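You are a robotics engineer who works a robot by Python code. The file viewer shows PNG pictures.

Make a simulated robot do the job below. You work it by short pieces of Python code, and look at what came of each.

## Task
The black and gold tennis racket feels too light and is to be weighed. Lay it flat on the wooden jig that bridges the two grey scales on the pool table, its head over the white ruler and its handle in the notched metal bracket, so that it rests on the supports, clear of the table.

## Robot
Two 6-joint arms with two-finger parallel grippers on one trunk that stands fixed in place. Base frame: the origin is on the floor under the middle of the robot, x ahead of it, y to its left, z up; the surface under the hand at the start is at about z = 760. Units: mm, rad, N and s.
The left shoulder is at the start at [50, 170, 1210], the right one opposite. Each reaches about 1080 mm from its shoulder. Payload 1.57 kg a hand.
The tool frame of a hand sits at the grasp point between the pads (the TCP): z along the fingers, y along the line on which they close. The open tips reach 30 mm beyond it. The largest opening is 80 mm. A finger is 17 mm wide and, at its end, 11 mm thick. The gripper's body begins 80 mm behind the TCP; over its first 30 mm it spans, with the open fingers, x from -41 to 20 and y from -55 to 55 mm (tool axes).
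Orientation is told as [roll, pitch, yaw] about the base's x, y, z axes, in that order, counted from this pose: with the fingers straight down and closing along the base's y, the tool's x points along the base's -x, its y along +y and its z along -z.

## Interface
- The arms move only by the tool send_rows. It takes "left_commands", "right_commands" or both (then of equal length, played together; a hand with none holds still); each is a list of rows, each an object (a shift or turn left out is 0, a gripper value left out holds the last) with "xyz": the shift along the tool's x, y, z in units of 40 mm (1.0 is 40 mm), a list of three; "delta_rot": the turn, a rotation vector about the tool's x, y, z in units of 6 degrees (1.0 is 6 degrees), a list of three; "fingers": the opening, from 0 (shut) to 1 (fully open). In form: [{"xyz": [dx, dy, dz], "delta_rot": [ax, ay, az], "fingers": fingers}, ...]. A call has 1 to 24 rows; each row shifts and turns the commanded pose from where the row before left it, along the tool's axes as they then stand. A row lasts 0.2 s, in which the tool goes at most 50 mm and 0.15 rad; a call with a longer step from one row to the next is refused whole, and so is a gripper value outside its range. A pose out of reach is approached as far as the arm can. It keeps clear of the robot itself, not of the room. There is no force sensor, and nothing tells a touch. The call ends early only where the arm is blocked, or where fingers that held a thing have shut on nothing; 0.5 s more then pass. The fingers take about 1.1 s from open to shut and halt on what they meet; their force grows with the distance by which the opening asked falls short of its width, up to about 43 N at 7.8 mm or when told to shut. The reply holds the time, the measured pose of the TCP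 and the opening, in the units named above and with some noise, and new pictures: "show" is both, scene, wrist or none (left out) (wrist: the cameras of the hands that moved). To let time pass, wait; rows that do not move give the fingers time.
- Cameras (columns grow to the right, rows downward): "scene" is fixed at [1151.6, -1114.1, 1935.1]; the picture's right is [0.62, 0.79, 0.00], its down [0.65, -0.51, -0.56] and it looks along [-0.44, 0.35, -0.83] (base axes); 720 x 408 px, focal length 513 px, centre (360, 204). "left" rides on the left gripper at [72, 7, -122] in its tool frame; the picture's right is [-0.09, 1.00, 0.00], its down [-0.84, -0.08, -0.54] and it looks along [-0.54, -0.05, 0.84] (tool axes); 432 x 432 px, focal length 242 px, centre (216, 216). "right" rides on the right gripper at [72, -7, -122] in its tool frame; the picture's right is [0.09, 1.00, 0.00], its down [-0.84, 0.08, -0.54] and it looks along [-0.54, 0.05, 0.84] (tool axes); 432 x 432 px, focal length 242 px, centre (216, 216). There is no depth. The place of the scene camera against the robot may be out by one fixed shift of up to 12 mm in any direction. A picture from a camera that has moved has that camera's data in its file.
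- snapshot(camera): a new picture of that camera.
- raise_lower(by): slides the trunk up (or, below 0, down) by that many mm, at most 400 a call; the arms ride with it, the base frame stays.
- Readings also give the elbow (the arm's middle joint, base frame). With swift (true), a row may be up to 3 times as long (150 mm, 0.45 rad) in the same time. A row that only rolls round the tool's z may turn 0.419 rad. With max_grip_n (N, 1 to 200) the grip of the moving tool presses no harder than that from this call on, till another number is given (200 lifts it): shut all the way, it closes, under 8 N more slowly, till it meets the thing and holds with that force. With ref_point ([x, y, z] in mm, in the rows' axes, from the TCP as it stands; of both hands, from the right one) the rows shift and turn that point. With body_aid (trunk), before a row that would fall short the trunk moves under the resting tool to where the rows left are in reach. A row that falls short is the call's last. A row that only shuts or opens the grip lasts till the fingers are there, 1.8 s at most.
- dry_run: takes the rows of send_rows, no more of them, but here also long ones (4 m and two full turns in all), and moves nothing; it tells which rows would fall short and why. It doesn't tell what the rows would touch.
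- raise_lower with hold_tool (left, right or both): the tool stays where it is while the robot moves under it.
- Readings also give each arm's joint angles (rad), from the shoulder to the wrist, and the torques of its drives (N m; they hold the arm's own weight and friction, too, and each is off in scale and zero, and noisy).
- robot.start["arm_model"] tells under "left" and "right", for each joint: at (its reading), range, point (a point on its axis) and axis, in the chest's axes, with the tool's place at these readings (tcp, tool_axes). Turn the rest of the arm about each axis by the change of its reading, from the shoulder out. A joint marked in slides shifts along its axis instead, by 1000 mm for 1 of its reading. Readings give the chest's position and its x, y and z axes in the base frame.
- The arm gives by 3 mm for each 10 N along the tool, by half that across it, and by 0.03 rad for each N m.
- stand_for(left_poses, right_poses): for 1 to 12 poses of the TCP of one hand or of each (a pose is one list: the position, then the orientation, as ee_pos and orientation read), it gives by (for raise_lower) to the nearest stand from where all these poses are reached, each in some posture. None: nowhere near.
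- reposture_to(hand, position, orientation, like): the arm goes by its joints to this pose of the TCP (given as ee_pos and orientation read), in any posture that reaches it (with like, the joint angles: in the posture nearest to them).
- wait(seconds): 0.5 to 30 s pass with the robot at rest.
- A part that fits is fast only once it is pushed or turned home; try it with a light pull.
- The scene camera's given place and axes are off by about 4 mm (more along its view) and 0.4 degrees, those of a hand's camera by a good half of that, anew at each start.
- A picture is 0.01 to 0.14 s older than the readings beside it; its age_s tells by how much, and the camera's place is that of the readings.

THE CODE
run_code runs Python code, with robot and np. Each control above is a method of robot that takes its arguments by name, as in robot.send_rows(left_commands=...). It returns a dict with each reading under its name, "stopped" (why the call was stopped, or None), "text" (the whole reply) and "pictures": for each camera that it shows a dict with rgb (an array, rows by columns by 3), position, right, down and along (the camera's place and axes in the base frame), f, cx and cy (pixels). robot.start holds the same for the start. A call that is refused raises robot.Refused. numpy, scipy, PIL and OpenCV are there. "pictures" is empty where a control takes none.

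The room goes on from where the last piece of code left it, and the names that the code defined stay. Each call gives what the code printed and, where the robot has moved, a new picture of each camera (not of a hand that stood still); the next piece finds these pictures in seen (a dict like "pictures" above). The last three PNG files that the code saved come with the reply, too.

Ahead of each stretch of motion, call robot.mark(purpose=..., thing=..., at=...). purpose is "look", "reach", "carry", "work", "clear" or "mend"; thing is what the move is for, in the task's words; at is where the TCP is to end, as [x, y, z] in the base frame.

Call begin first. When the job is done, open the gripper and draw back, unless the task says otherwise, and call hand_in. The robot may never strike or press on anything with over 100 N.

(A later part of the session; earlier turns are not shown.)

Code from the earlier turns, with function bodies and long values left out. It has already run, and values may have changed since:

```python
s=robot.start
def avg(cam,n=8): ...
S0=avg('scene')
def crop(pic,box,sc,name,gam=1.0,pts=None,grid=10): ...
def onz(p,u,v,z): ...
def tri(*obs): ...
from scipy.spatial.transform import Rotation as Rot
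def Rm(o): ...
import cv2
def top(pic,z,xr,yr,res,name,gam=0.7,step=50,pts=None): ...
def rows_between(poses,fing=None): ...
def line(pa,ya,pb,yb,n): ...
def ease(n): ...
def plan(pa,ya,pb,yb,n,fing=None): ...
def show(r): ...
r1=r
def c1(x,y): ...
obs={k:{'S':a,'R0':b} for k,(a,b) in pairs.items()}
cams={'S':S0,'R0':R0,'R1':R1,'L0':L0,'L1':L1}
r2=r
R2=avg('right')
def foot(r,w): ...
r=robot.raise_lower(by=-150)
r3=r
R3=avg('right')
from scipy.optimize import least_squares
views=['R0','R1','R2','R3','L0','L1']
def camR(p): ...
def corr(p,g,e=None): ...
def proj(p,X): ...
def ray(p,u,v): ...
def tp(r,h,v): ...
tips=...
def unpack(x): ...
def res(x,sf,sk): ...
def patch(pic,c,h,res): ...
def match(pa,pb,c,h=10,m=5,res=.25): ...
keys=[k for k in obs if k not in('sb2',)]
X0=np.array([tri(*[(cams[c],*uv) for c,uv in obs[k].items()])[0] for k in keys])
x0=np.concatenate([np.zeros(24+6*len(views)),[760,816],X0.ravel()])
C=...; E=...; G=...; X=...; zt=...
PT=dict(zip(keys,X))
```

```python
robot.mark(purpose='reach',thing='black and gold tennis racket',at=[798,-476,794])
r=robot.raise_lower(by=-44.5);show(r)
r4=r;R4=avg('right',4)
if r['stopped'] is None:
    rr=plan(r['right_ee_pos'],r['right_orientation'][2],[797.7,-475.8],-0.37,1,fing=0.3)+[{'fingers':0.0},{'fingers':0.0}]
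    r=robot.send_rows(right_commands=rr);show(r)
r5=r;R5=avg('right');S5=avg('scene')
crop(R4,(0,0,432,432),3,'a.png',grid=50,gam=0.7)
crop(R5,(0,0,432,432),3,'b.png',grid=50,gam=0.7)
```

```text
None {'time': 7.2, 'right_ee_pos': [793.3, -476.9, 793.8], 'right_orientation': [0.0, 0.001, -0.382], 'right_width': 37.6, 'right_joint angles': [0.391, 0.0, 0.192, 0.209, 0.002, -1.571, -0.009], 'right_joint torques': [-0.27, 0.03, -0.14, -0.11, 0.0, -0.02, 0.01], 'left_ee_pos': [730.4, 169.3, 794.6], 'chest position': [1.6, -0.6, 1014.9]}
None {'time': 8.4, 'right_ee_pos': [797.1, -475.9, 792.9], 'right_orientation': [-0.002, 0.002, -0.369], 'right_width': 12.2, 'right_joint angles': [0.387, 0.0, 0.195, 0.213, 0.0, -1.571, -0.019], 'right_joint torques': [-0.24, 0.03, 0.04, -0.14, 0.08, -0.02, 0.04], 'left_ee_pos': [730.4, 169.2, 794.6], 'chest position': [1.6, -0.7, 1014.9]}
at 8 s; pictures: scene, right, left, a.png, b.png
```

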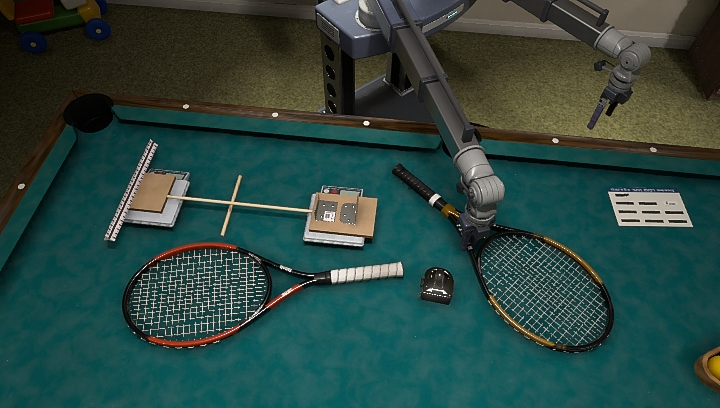

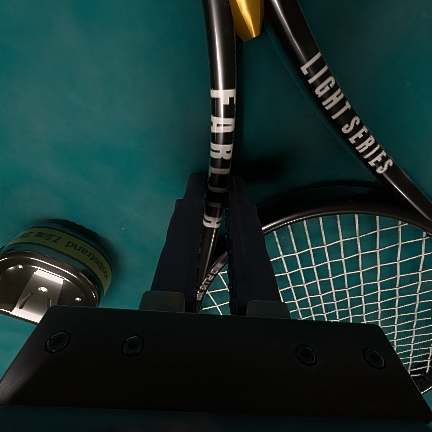

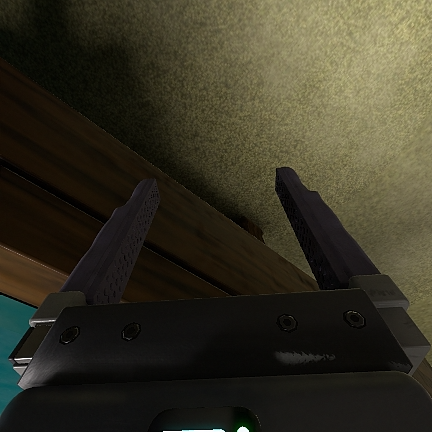

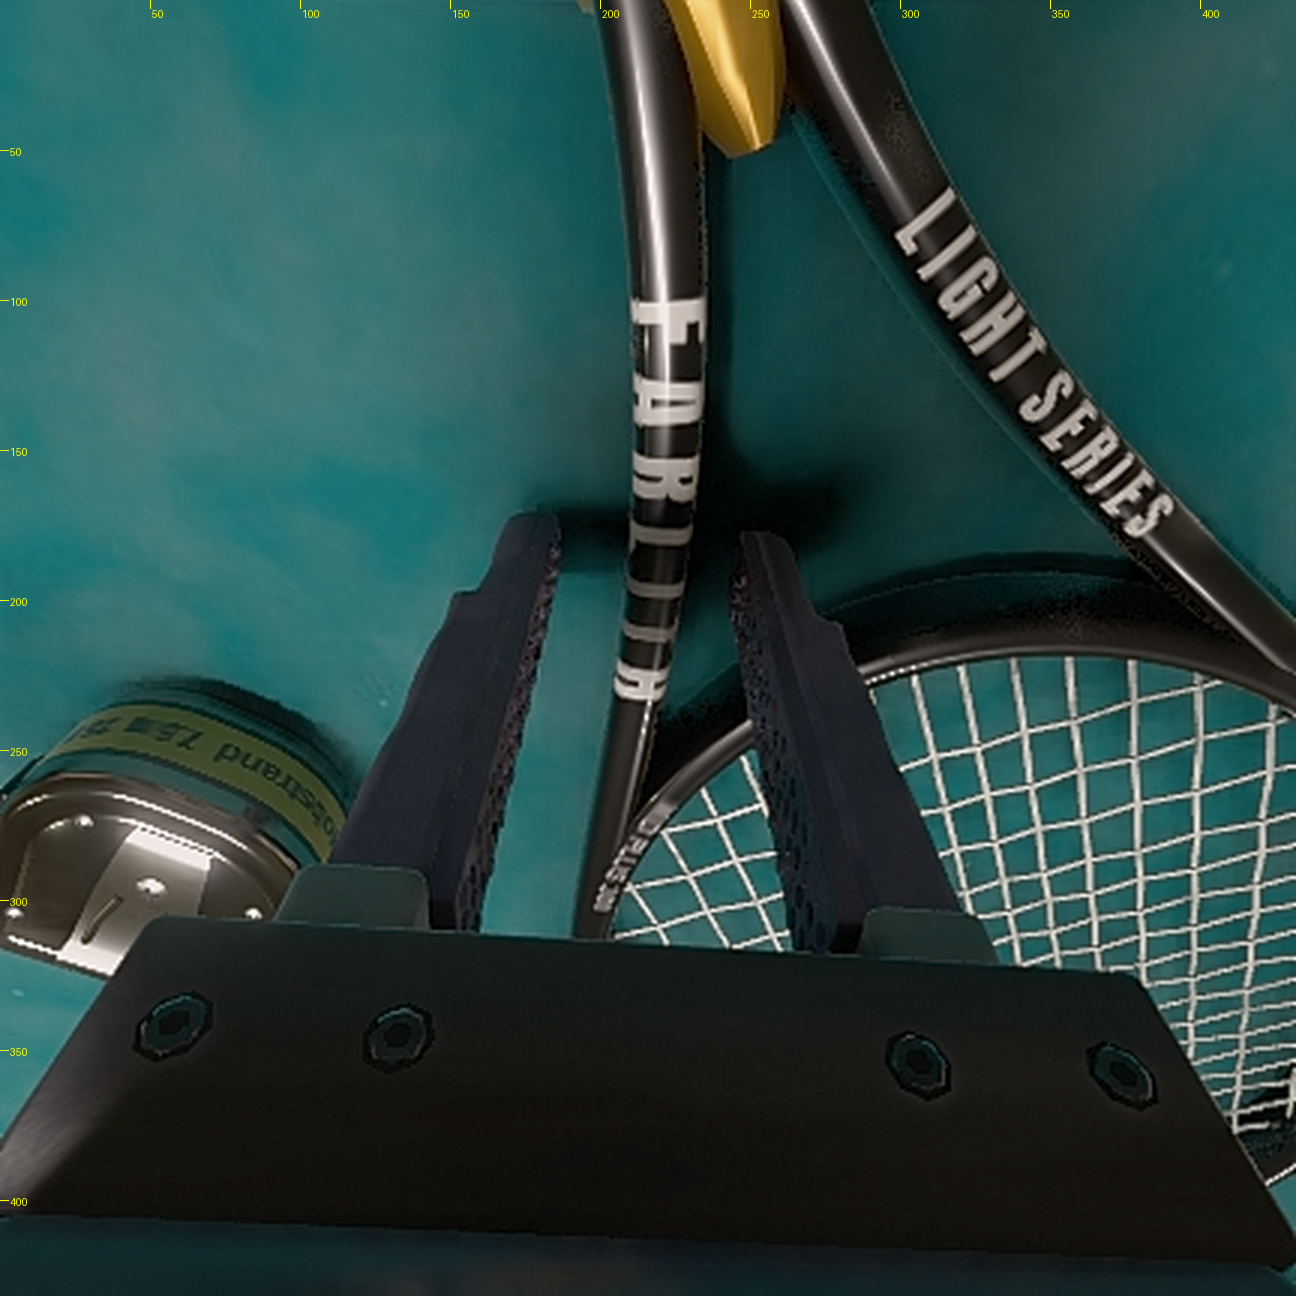

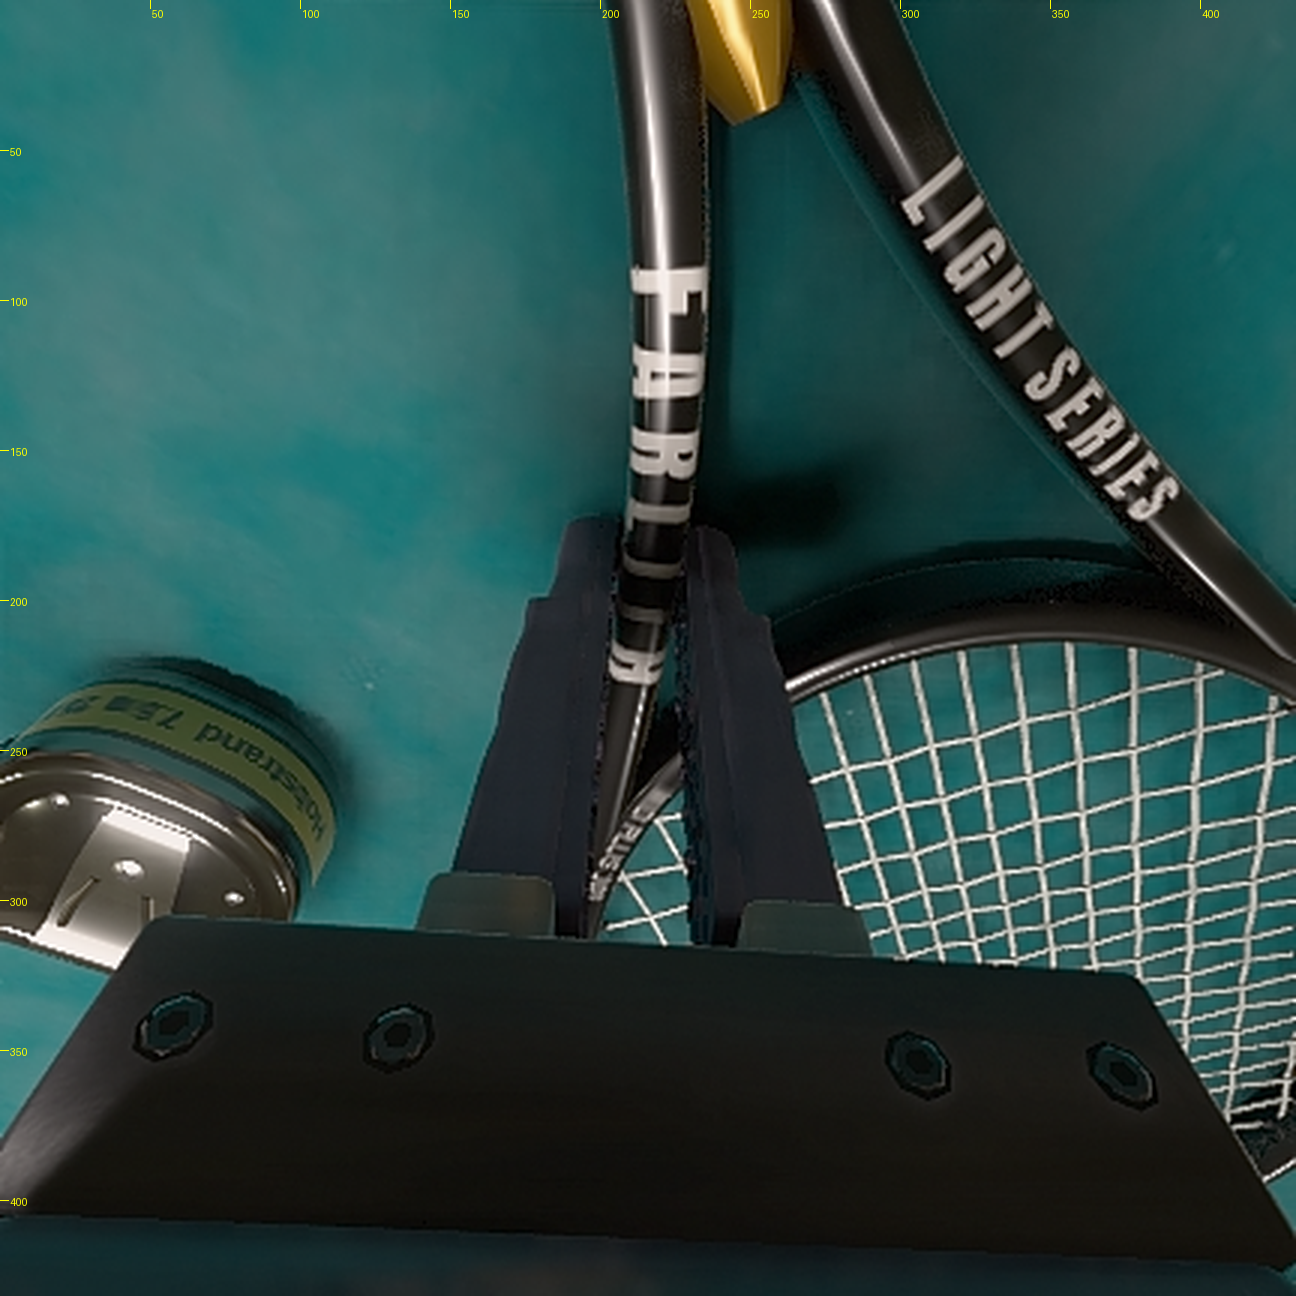

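```python
robot.mark(purpose='carry',thing='black and gold tennis racket',at=[797,-476,940])
r=robot.raise_lower(by=40);show(r)
r6=r;R6=avg('right');S6=avg('scene')
# racket features (start pose, base frame) for tracking in the hand
FEAT=[np.array(c,float) for c in [(855,-402,774),(875,-374,774),(890,-407,774),(924,-348,774),(905,-385,774),(860,-425,774),(945,-385,774),(751,-413,785.5),(793,-388,785.5),(772,-402,785.5),(745,-459,786),(765,-465,786)]]
c0=np.array([797,-476,774.])
def movecam(p,Rr,t):
    # camera as seen in the racket's start frame, racket moved by X->Rr(X-c0)+t
    q=dict(p);q['position']=Rr.T@(p['position']-t)+c0
    for k in('right','down','along'): q[k]=Rr.T@p[k]
    return q
def track(pic,Rr,t):
    cp=corr(pic,G['R'])
    for it in range(3):
        q=movecam(cp,Rr,t);ob=[]
        for c in FEAT:
            a,b,sc=match(C['R3'],q,c,h=8,m=5)
            if sc>0.6: ob.append((c,b))
        f=lambda x:np.concatenate([proj(cp,Rot.from_rotvec(x[3:]).as_matrix()@Rr@(c-c0)+t+x[:3])-b for c,b in ob])
        so=least_squares(f,np.zeros(6),loss='soft_l1',f_scale=.5,x_scale=[1,1,1,.01,.01,.01])
        Rr=Rot.from_rotvec(so.x[3:]).as_matrix()@Rr;t=t+so.x[:3]
    print('n',len(ob),'rms',np.sqrt(np.mean(so.fun**2)).round(2),'t',t.round(1),'rpy deg',Rot.from_matrix(Rr).as_euler('xyz',degrees=True).round(2))
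    return Rr,t
T4=track(R4,np.eye(3),c0);T5=track(R5,np.eye(3),c0);T6=track(R6,T5[0],T5[1]+[0,0,40])
crop(R6,(0,0,432,432),3,'b.png',grid=50,gam=0.7)
```

```text
None {'time': 9.5, 'right_ee_pos': [797.4, -475.7, 833.4], 'right_orientation': [-0.006, 0.003, -0.37], 'right_width': 12.2, 'right_joint angles': [0.387, 0.0, 0.195, 0.211, -0.003, -1.571, -0.017], 'right_joint torques': [0.04, 0.03, 0.13, 0.17, 0.09, -0.06, 0.01], 'left_ee_pos': [730.8, 168.5, 833.6], 'chest position': [0.5, -0.3, 1054.4]}
n 12 rms 0.04 t [ 796.1 -475.7  774.5] rpy deg [-0.02  0.09  0.  ]
n 12 rms 0.07 t [ 796.6 -474.7  775.8] rpy deg [-0.06  0.18  0.21]
n 12 rms 0.05 t [ 796.8 -475.8  813.3] rpy deg [-0.16  0.13 -0.12]
at 10 s; pictures: scene, right, left, b.png
```

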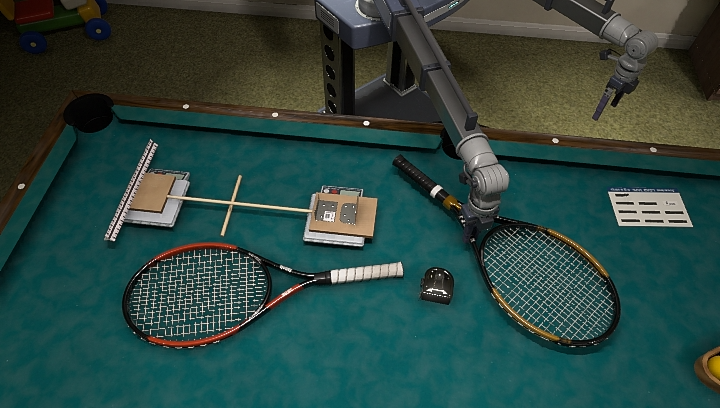

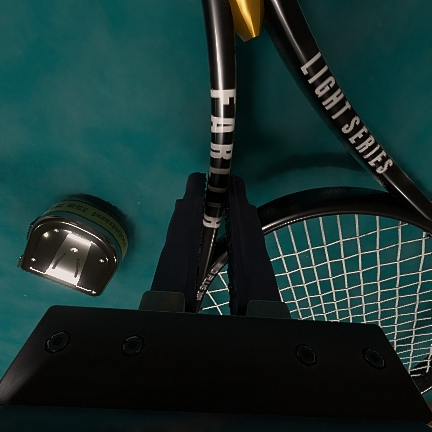

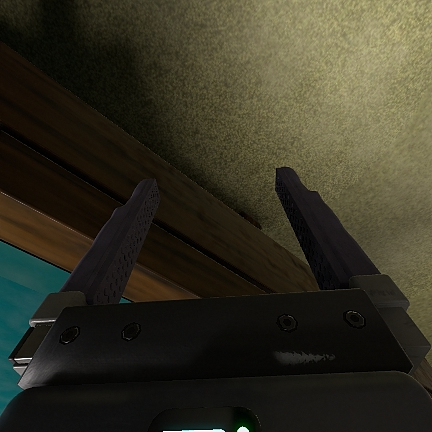

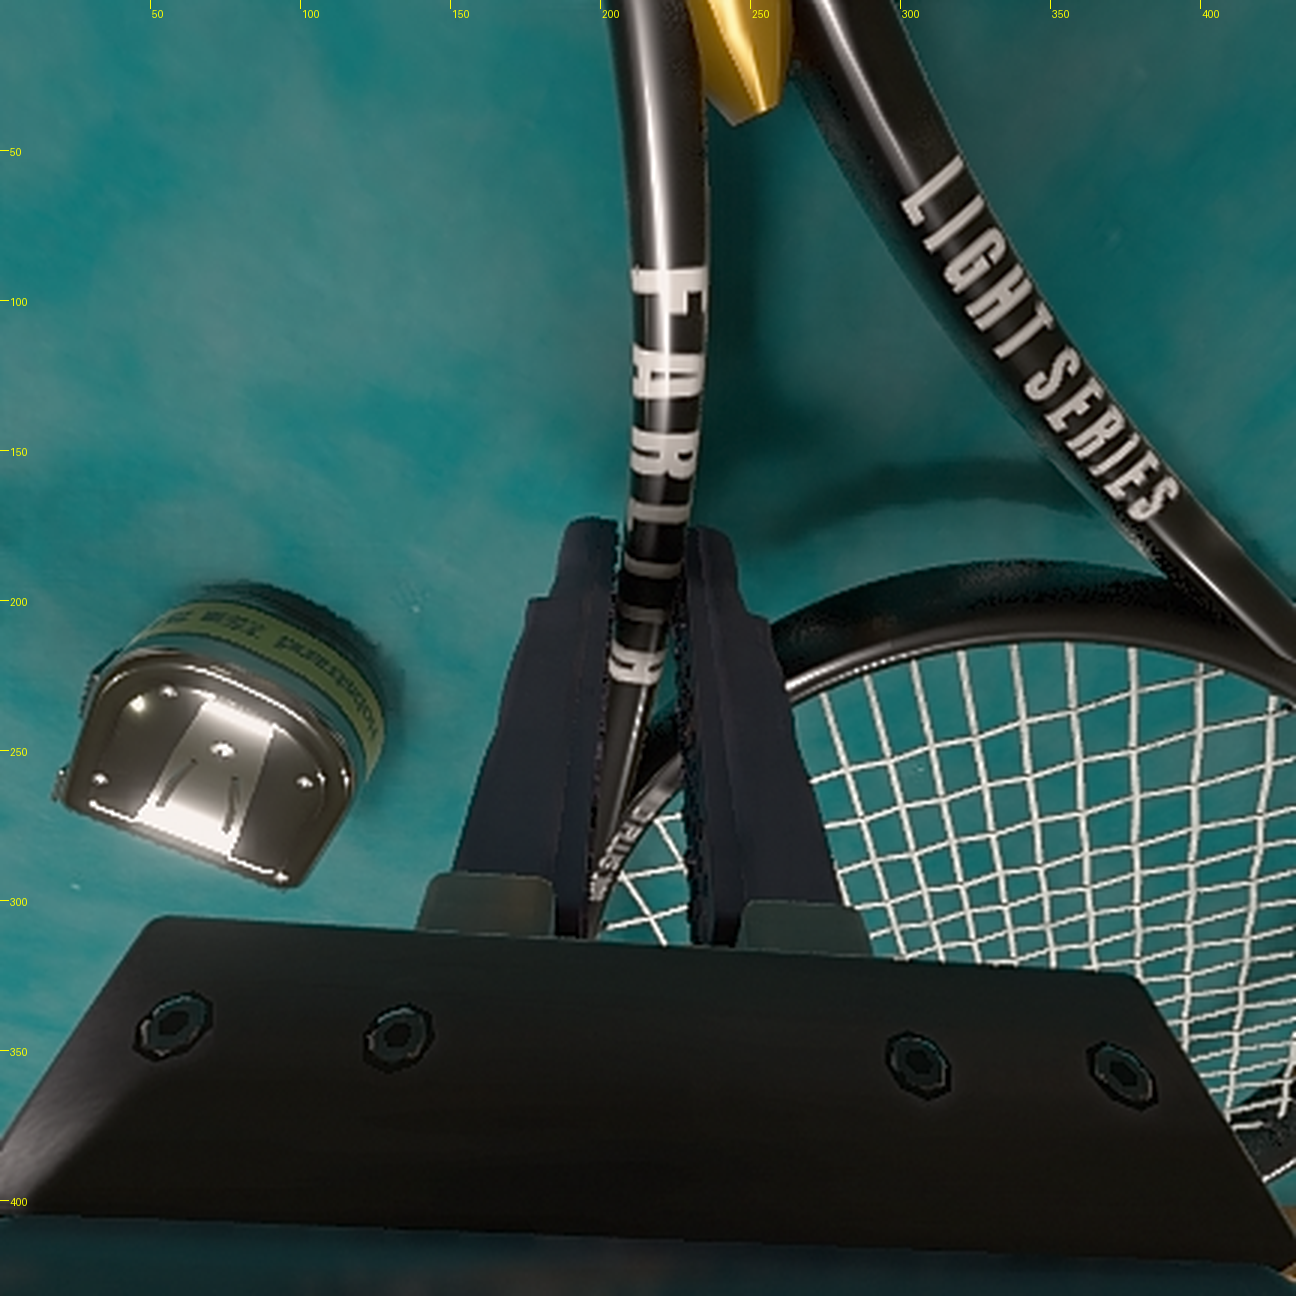

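```python
CS=C['S']
d1=onz(CS,167.3,196,809);d2=onz(CS,312,210.8,809);print(d1,d2,np.degrees(np.arctan2(*(d1-d2)[[1,0]])))
for z in (830,836,842):
    a=onz(CS,150.5,139,z);b=onz(CS,104.5,236,z);print(z,a,b,(a+b)/2,np.linalg.norm(a-b))
a=onz(CS,158,145,813);b=onz(CS,114.7,241,813);print('ruler foot',a,b,(a+b)/2,np.linalg.norm(a-b))
print('board',[np.degrees(np.arctan2(*(PT[i]-PT[j])[[1,0]])) for i,j in(('TL','TR'),('BL','BR'))])
notch=(PT['nn1']+PT['nn2'])/2; stop=(PT['sb1']+PT['st2'])/2
aj=np.arctan2(*(d1-d2)[[1,0]]);uj=np.array([np.cos(aj),np.sin(aj),0]);nj=np.array([-uj[1],uj[0],0])
print(notch,stop,(stop-notch)@uj,(stop-notch)@nj,(d1-notch)@nj,(d2-notch)@nj)
butt0=np.array([491,-459,776.]);ar=np.radians(5.1);ur=np.array([np.cos(ar),np.sin(ar),0]);nr=np.array([-ur[1],ur[0],0])
gap=5
buttT=notch+uj*((stop-notch)@uj+gap)
def target(r,T):
    b=T[0]@(butt0-c0)+T[1];u=T[0]@ur;dy=aj-np.arctan2(u[1],u[0])
    p=buttT+Rot.from_euler('z',dy).apply(np.array(r['right_ee_pos'])-b)
    return p,r['right_orientation'][2]+dy
pT,yT=target(r6,T6);print(pT,yT)
rr=plan(r['right_ee_pos'],r['right_orientation'][2],pT,yT,24)
print(max(np.linalg.norm(q['xyz'])*40 for q in rr),max(np.linalg.norm(q['delta_rot'])*np.radians(6) for q in rr))
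print(robot.dry_run(right_commands=rr)['text'])
top(CS,813,(0,700),(-1250,-550),0.6,'a.png',pts=[buttT+uj*k for k in (0,100,200,300,400,500,600,685)]+[pT])
top(C['R2'],774,(660,1200),(-570,-250),0.4,'b.png',pts=[butt0+ur*k for k in range(200,700,20)])
top(C['R0'],776,(470,740),(-510,-390),0.2,'c.png',step=10,gam=0.5,pts=[butt0+ur*k for k in range(0,200,20)])
```

```text
[  204.266 -1023.895   809.   ] [ 482.14  -744.824  809.   ] -134.87676511487172
830 [   9.433 -973.778  830.   ] [  238.04 -1204.19   830.  ] [  123.736 -1088.984   830.   ] 324.57805241627193
836 [  15.616 -974.519  836.   ] [  242.982 -1203.68    836.   ] [  129.299 -1089.099   836.   ] 322.81634676187275
842 [  21.799 -975.259  842.   ] [  247.925 -1203.17    842.   ] [  134.862 -1089.215   842.   ] 321.0546411074732
ruler foot [  26.387 -964.637  813.   ] [  253.899 -1191.164   813.   ] [  140.143 -1077.901   813.   ] 321.0553684802948
board [np.float64(-134.93644086353595), np.float64(-135.05018854562653)]
[ 492.037 -733.747  838.168] [ 564.28  -659.194  836.934] -103.80368036491718 -1.4107912007815533 0.801802371378501 0.8018023713784531
[ 316.158 -847.954  855.634] -2.8110128345454597
33.53231218919945 0.134534698975708
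right hand would fall short: row 16 (row 16: the arm can't take that pose from this posture; short by 11.0 mm and 0.035 rad; another posture of the arm reaches the last pose; with body_aid the robot looks for a place from which the rows are in reach)
at 10 s; pictures: scene, a.png, b.png, c.png
```

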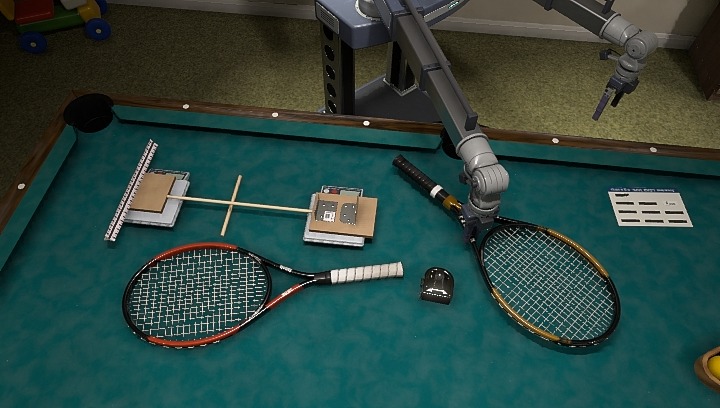

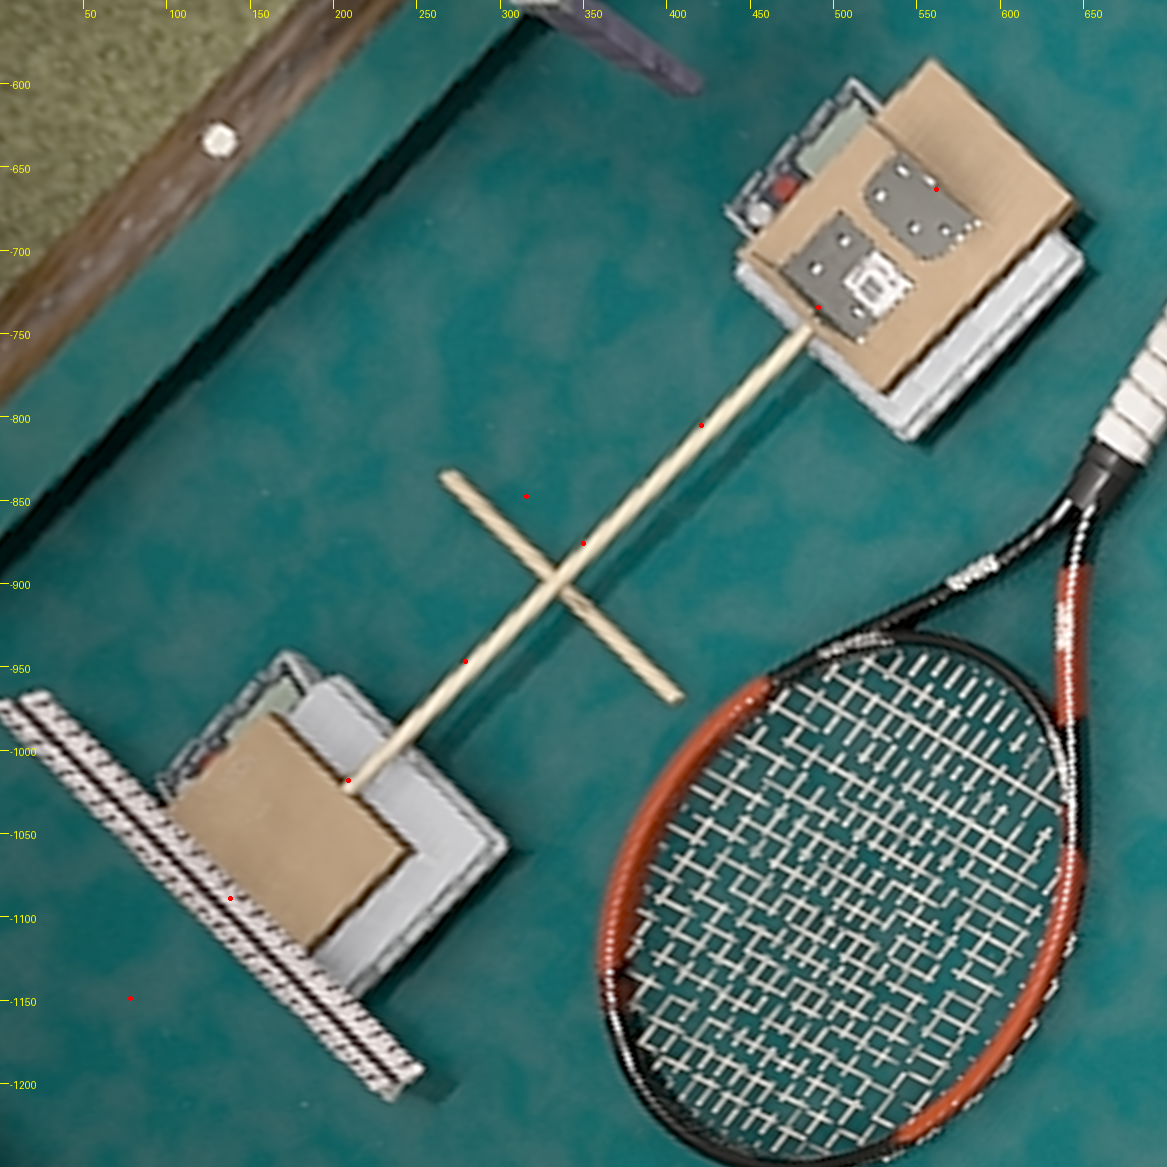

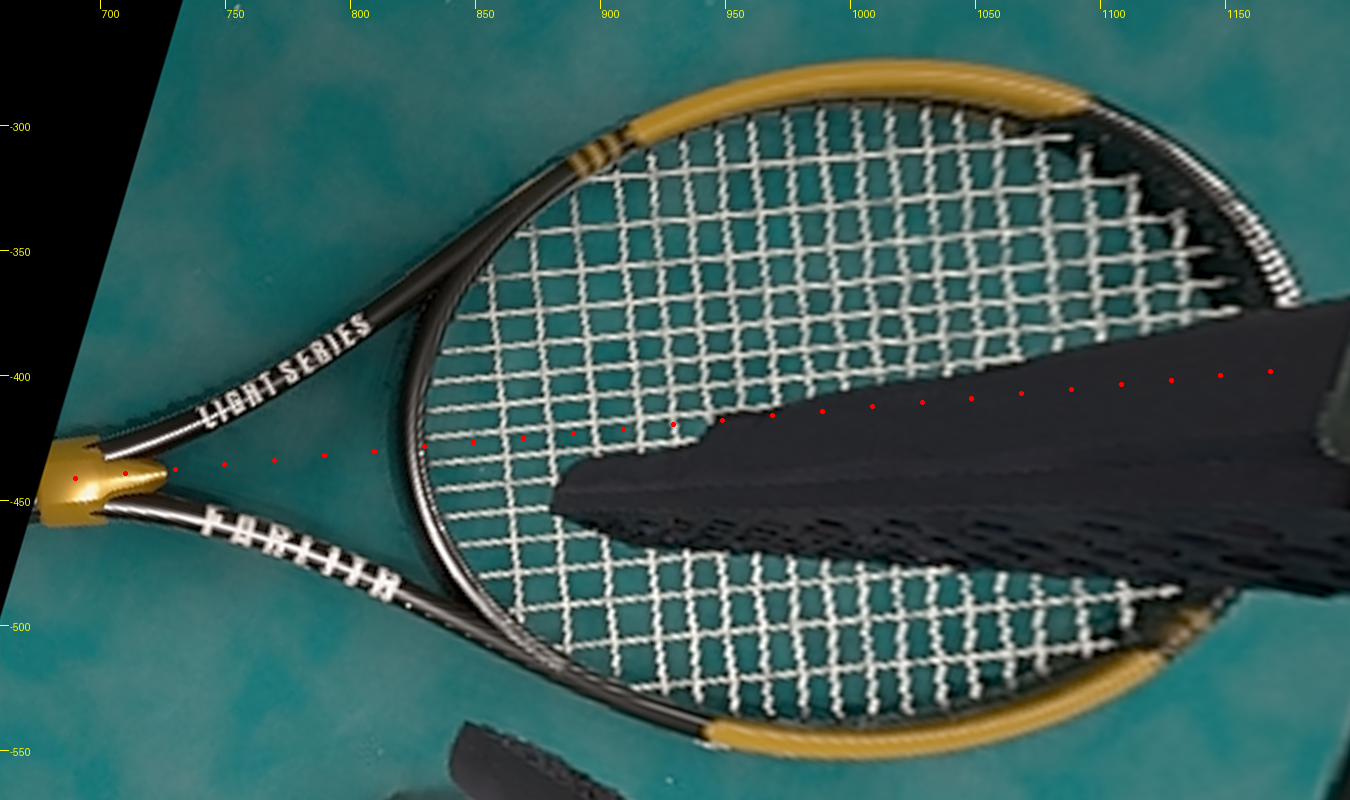

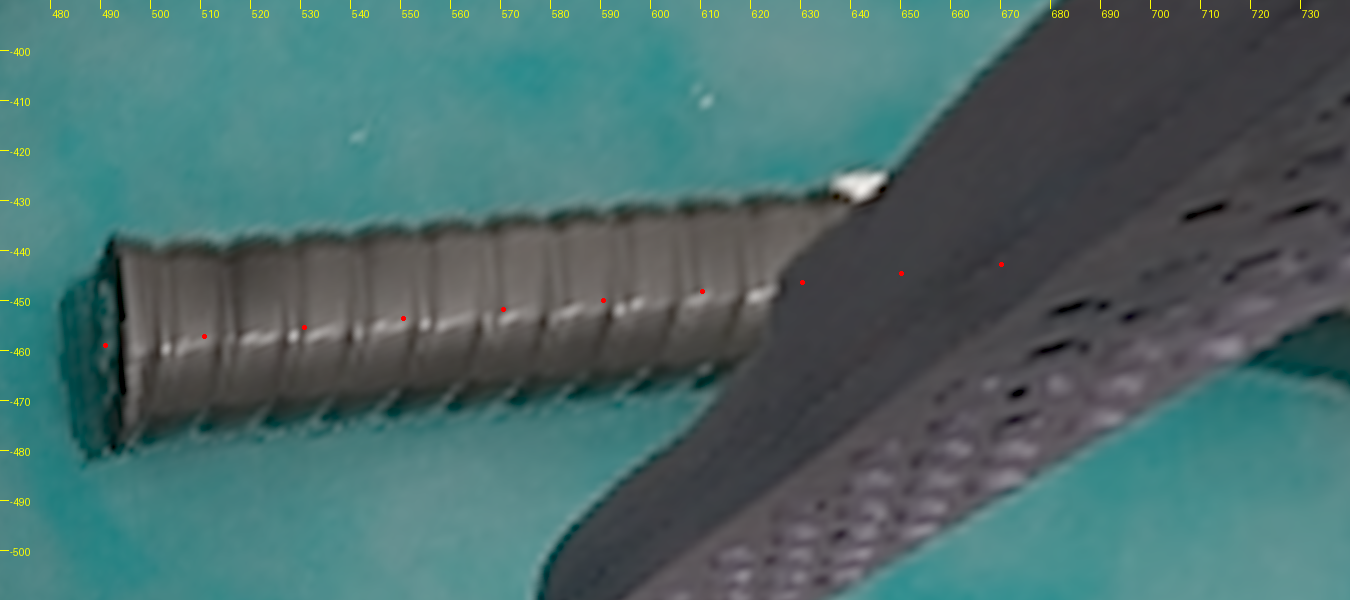

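```python
robot.mark(purpose='carry',thing='black and gold tennis racket',at=[797,-476,930])
r=robot.raise_lower(by=97);show(r)
r7=r;R7=avg('right');S7=avg('scene')
T7=track(R7,T6[0],T6[1]+[0,0,97])
butt0=np.array([490,-458.8,776.]);ar=np.radians(4.9);ur=np.array([np.cos(ar),np.sin(ar),0]);nr=np.array([-ur[1],ur[0],0])
gap=7;buttT=notch+uj*((stop-notch)@uj+gap)
pT,yT=target(r7,T7);print(pT,yT)
sh=np.array([50.5,-170.])
def arc(pa,ya,pb,yb,n,mix=1,dz=0):
    a=np.array(pa[:2])-sh;b=np.array(pb[:2])-sh
    ra,rb=np.linalg.norm(a),np.linalg.norm(b);ta,tb=np.arctan2(a[1],a[0]),np.arctan2(b[1],b[0]);ps=[]
    for t in ease(n):
        q=(ra+(rb-ra)*t)*np.array([np.cos(ta+(tb-ta)*t),np.sin(ta+(tb-ta)*t)]);q=sh+mix*q+(1-mix)*(a+(b-a)*t)
        ps.append((np.array([*q,dz*t]),Rm([0,0,ya+(yb-ya)*t])))
    return rows_between(ps)
for mix in (0,.5,1):
    for dz in (0,-1,1):
        rr=arc(r['right_ee_pos'],r['right_orientation'][2],pT,yT,24,mix,dz)
        print(mix,dz,robot.dry_run(right_commands=rr)['text'])
```

```text
None {'time': 11.2, 'right_ee_pos': [798.1, -475.9, 930.9], 'right_orientation': [0.003, 0.001, -0.369], 'right_width': 12.2, 'right_joint angles': [0.389, 0.0, 0.195, 0.211, 0.002, -1.569, -0.019], 'right_joint torques': [0.04, 0.03, 0.01, 0.05, 0.08, -0.06, 0.02], 'left_ee_pos': [729.6, 168.7, 930.3], 'chest position': [0.5, -0.4, 1151.9]}
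n 12 rms 0.07 t [ 798.3 -474.2  911.6] rpy deg [-0.05 -0.1   0.01]
[ 313.866 -848.787  856.013] -2.808759918805002
0 0 right hand would fall short: row 16 (row 16: the arm can't take that pose from this posture; short by 11.0 mm and 0.035 rad; another posture of the arm reaches the last pose; with body_aid the robot looks for a place from which the rows are in reach)
0 -1 every row is in reach
0 1 right hand would fall short: row 16 (row 16: the arm can't take that pose from this posture; short by 33.0 mm and 0.122 rad; another posture of the arm reaches the last pose; with body_aid the robot looks for a place from which the rows are in reach)
0.5 0 right hand would fall short: row 16 (row 16: the arm can't take that pose from this posture; short by 11.0 mm and 0.035 rad; another posture of the arm reaches the last pose; with body_aid the robot looks for a place from which the rows are in reach)
0.5 -1 every row is in reach
0.5 1 right hand would fall short: row 16 (row 16: the arm can't take that pose from this posture; short by 33.0 mm and 0.122 rad; another posture of the arm reaches the last pose; with body_aid the robot looks for a place from which the rows are in reach)
1 0 right hand would fall short: row 16, 20 (row 16: the arm can't take that pose from this posture; short by 11.0 mm and 0.035 rad; another posture of the arm reaches the last pose; with body_aid the robot looks for a place from which the rows are in reach)
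1 -1 every row is in reach
1 1 right hand would fall short: row 16 (row 16: the arm can't take that pose from this posture; short by 34.0 mm and 0.122 rad; another posture of the arm reaches the last pose; with body_aid the robot looks for a place from which the rows are in reach)
at 11 s; pictures: scene, right, left
```

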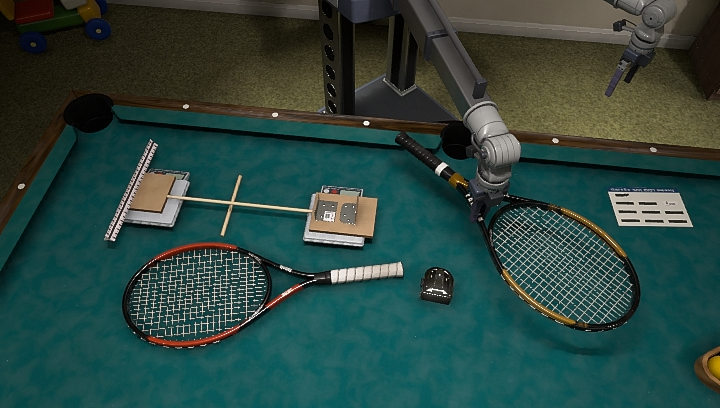

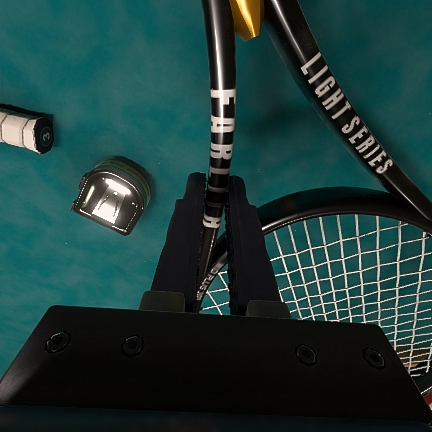

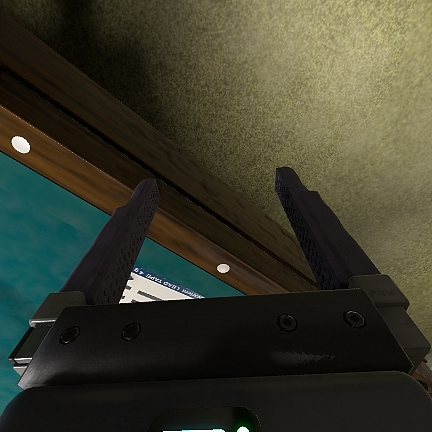

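```python
pT=(pT+target(r6,T6)[0])/2
ok=[]
for dz in (-1,-1.5,-2,-2.5,-3,-4):
    rr=arc(r['right_ee_pos'],r['right_orientation'][2],pT,yT,24,.5,dz)
    if robot.dry_run(right_commands=rr)['text'].startswith('every'): ok.append(dz)
print(ok)
rr=arc(r['right_ee_pos'],r['right_orientation'][2],pT,yT,24,.5,ok[(len(ok)-1)//2])
robot.mark(purpose='carry',thing='black and gold tennis racket',at=[float(pT[0]),float(pT[1]),930])
r=robot.send_rows(right_commands=rr);show(r)
r8=r;R8=avg('right');S8=avg('scene')
def pred(ra,Ta,rb):
    D=Rm(rb['right_orientation'])@Rm(ra['right_orientation']).T
    return D@Ta[0],D@(Ta[1]-ra['right_ee_pos'])+rb['right_ee_pos']
T8=track(R8,*pred(r7,T7,r8))
print(target(r8,T8))
def rk(T,k,l=0,h=0): return T[0]@(butt0+ur*k+nr*l+[0,0,h-2*k/400]-c0)+T[1]
def jig(P): return np.array([(P-notch)@uj,(P-notch)@nj,P[2]]).round(1)
for k in (0,97,600): print(k,jig(rk(T8,k)))
crop(R8,(0,0,432,432),3,'a.png',grid=50,gam=0.7)
crop(S8,(260,150,390,250),11,'b.png',pts=[rk(T8,k) for k in (0,50,97,150,200)])
```

```text
[-1, -1.5, -2, -2.5]
None {'time': 16.4, 'right_ee_pos': [369.5, -824.0, 930.9], 'right_orientation': [0.0, -0.001, -2.547], 'right_width': 12.2, 'right_joint angles': [1.115, 0.0, 0.155, 0.171, 0.0, -1.569, 1.431], 'right_joint torques': [-0.45, 0.03, -0.34, -0.24, 0.04, 0.07, 0.05], 'left_ee_pos': [729.5, 167.5, 933.4], 'chest position': [1.9, -0.2, 1152.0]}
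n 10 rms 0.17 t [ 369.7 -823.9  911.5] rpy deg [  -0.05    0.02 -124.85]
(array([ 314.63 , -850.332,  855.439]), np.float64(-2.8075842385678365))
0 [-155.1  -59.6  913.6]
97 [-61.4 -34.7 913.1]
600 [424.7  94.9 910.3]
at 16 s; pictures: scene, right, a.png, b.png
```

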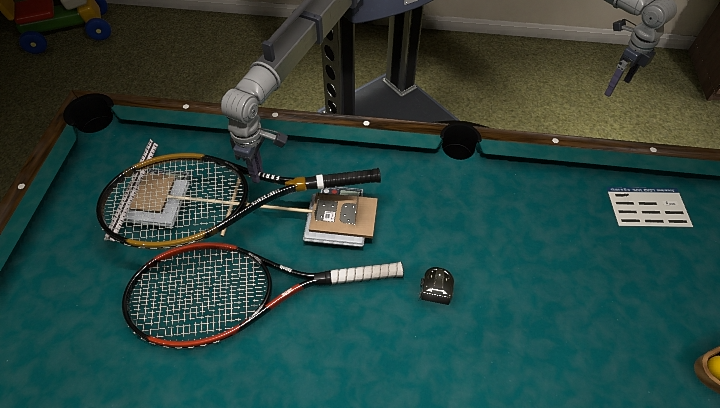

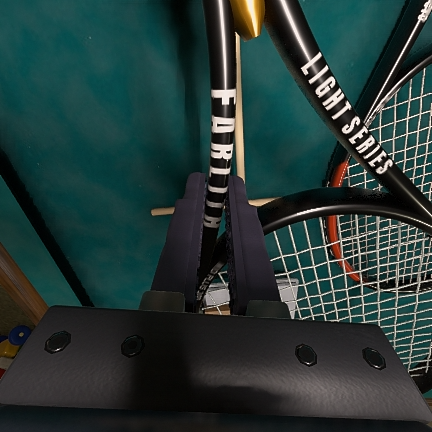

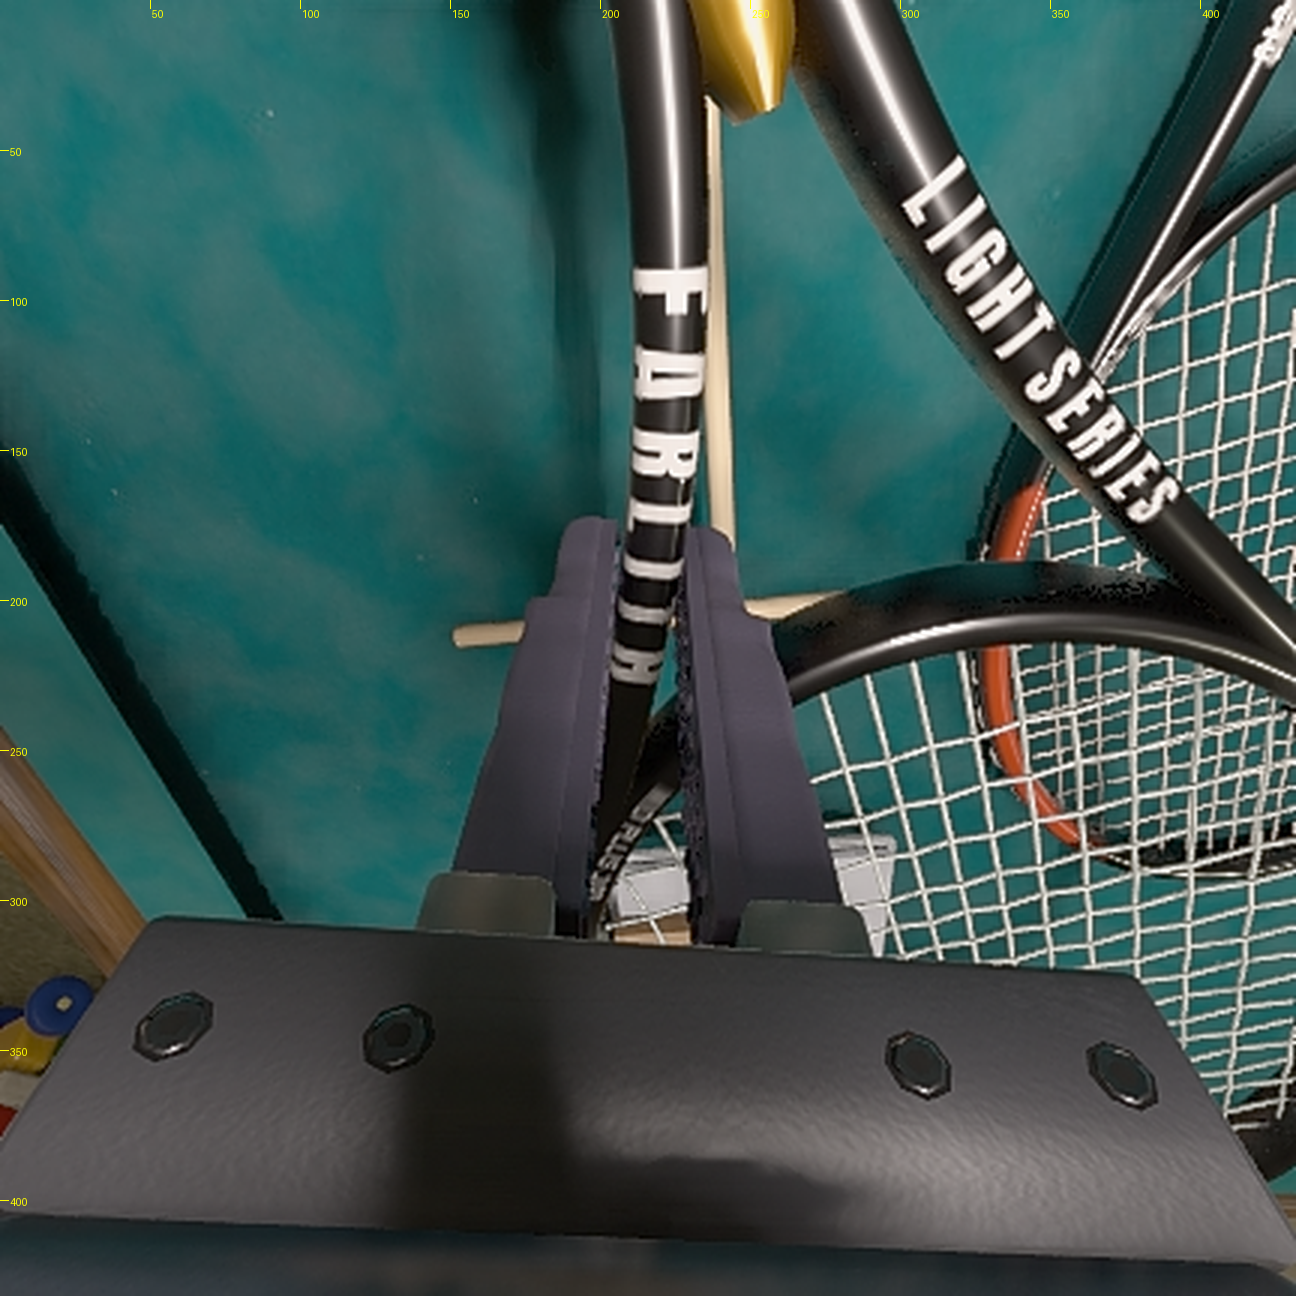

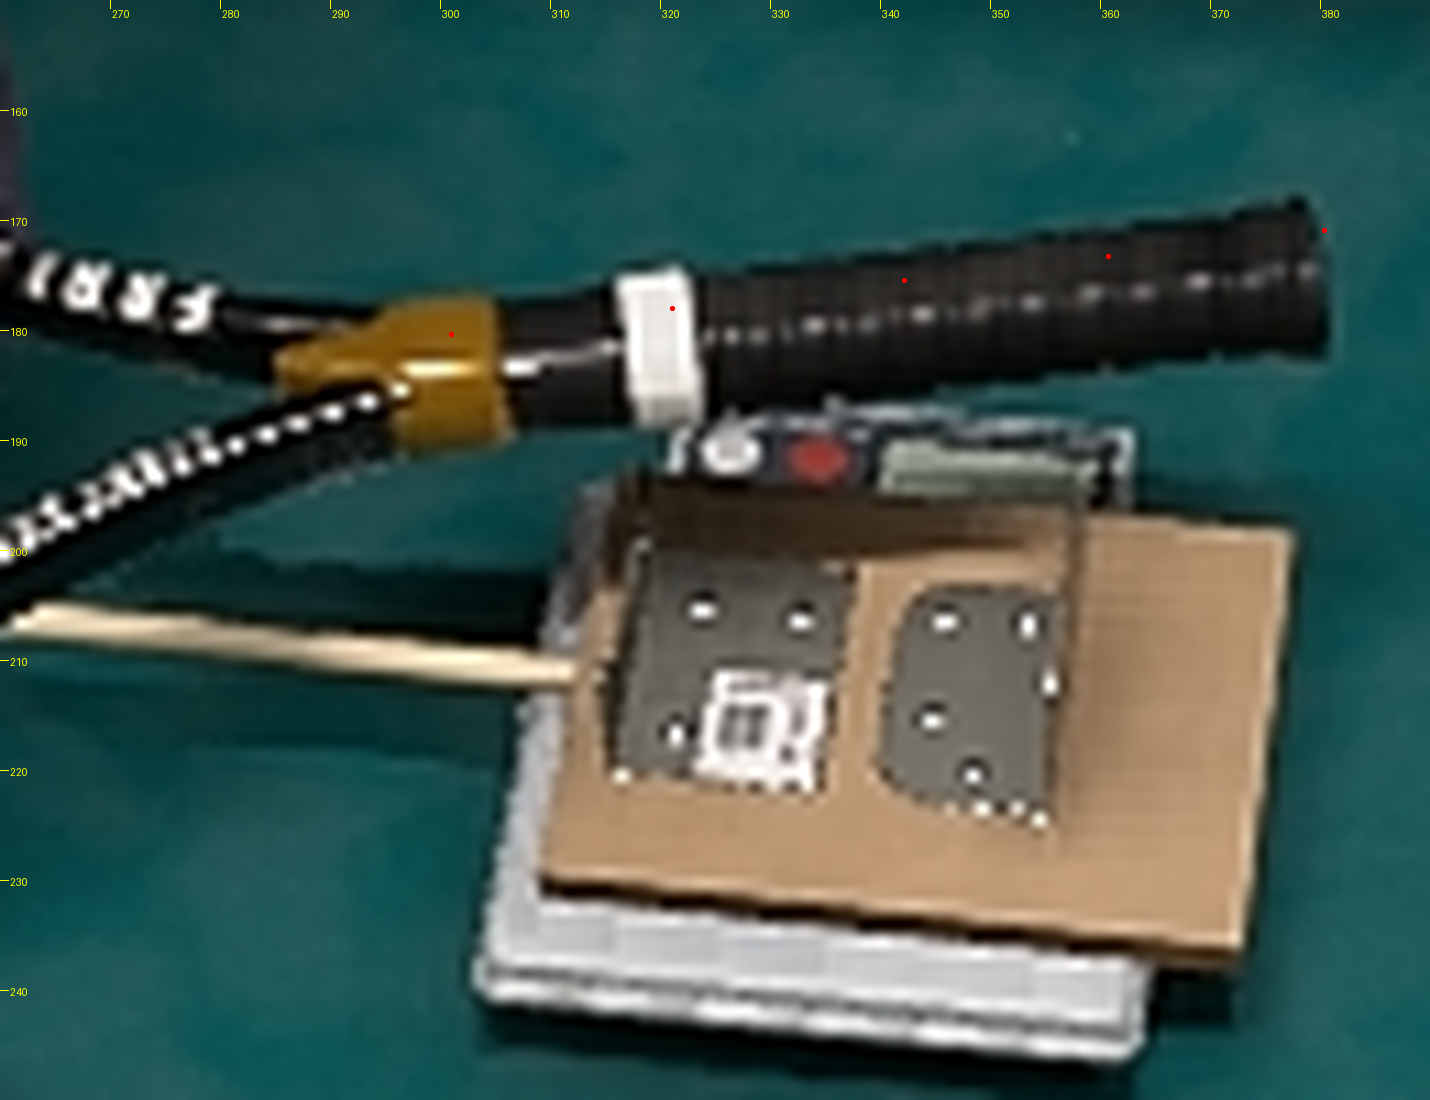

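```python
print(r['text'])
pT,yT=target(r8,T8)
ok=[]
for dz in (1.5,1,.5,0,-.5,-1,-1.5):
    rr=arc(r['right_ee_pos'],r['right_orientation'][2],pT,yT,5,0,dz)
    if robot.dry_run(right_commands=rr)['text'].startswith('every'): ok.append(dz)
print(ok)
rr=arc(r['right_ee_pos'],r['right_orientation'][2],pT,yT,5,0,float(np.mean(ok)))
robot.mark(purpose='carry',thing='black and gold tennis racket',at=[float(pT[0]),float(pT[1]),930])
r=robot.send_rows(right_commands=rr);show(r);print(r['text'][:200])
r9=r;R9=avg('right');S9=corr(avg('scene'),G['S'])
T9=track(R9,*pred(r7,T7,r9))
print(target(r9,T9))
for k in (0,97,600): print(k,jig(rk(T9,k)))
top(corr(R9,G['R']),809,(150,480),(-1080,-750),0.3,'a.png',pts=[notch+uj*k for k in range(0,500,20)])
crop(S9,(260,150,390,250),11,'b.png',pts=[rk(T9,k) for k in (0,50,97,150,200)]+[PT['st2'],PT['sb1'],PT['nt2'],PT['nb1'],PT['nb2']])
```

```text
time: 16.4
left_ee_pos: [729.5, 167.5, 933.4]
left_orientation: [0.003, 0.002, 0.001]
left_width: 80.1
left_joint angles: [0.0, 0.0, 0.124, 0.155, 0.0, -1.571, 0.0]
left_joint torques: [0.1, 0.1, 0.17, -0.09, 0.01, -0.02, 0.0]
left_elbow: [626.1, 169.9, 1153.3]
right_ee_pos: [369.5, -824.0, 930.9]
right_orientation: [0.0, -0.001, -2.547]
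right_width: 12.2
right_joint angles: [1.115, 0.0, 0.155, 0.171, 0.0, -1.569, 1.431]
right_joint torques: [-0.45, 0.03, -0.34, -0.24, 0.04, 0.07, 0.05]
right_elbow: [323.8, -731.8, 1154.5]
right hand out of reach, approached as far as the arm can: row 21 (row 21: the arm can't take that pose from this posture; short by 20.0 mm and 0.087 rad)
right joints allow a turn about the tool's z of: [1.571, -4.363]
trunk travel left (down, up): [-657.0, 313.0]
chest position: [1.9, -0.2, 1152.0]
chest axes: [[1.0, 0.0, -0.0004], [0.0, 1.0, 0.0012], [0.0004, -0.0012, 1.0]]
[0.5, 0, -0.5, -1, -1.5]
None {'time': 18.0, 'right_ee_pos': [314.7, -847.5, 931.1], 'right_orientation': [-0.004, 0.002, -2.81], 'right_width': 12.2, 'right_joint angles': [1.199, 0.0, 0.155, 0.171, 0.002, -1.573, 1.611], 'right_joint torques': [-0.36, 0.03, -0.15, 0.2, 0.02, 0.09, -0.04], 'left_ee_pos': [729.5, 167.5, 933.5], 'chest position': [1.8, -0.2, 1152.0]}
time: 18.0
left_ee_pos: [729.5, 167.5, 933.5]
left_orientation: [0.003, 0.002, 0.001]
left_width: 80.1
left_joint angles: [0.0, 0.0, 0.124, 0.155, 0.0, -1.571, 0.0]
left_joint torques: [-0.07, 0.03, -
n 6 rms 0.14 t [ 314.  -848.8  911.4] rpy deg [  -0.48   -0.06 -140.09]
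(array([ 315.556, -848.912,  856.4  ]), np.float64(-2.804465262362217))
0 [-97.    0.1 912.9]
97 [  0.   -0.5 912.4]
600 [503.   -3.3 910.1]
at 18 s; pictures: scene, right, a.png, b.png
```

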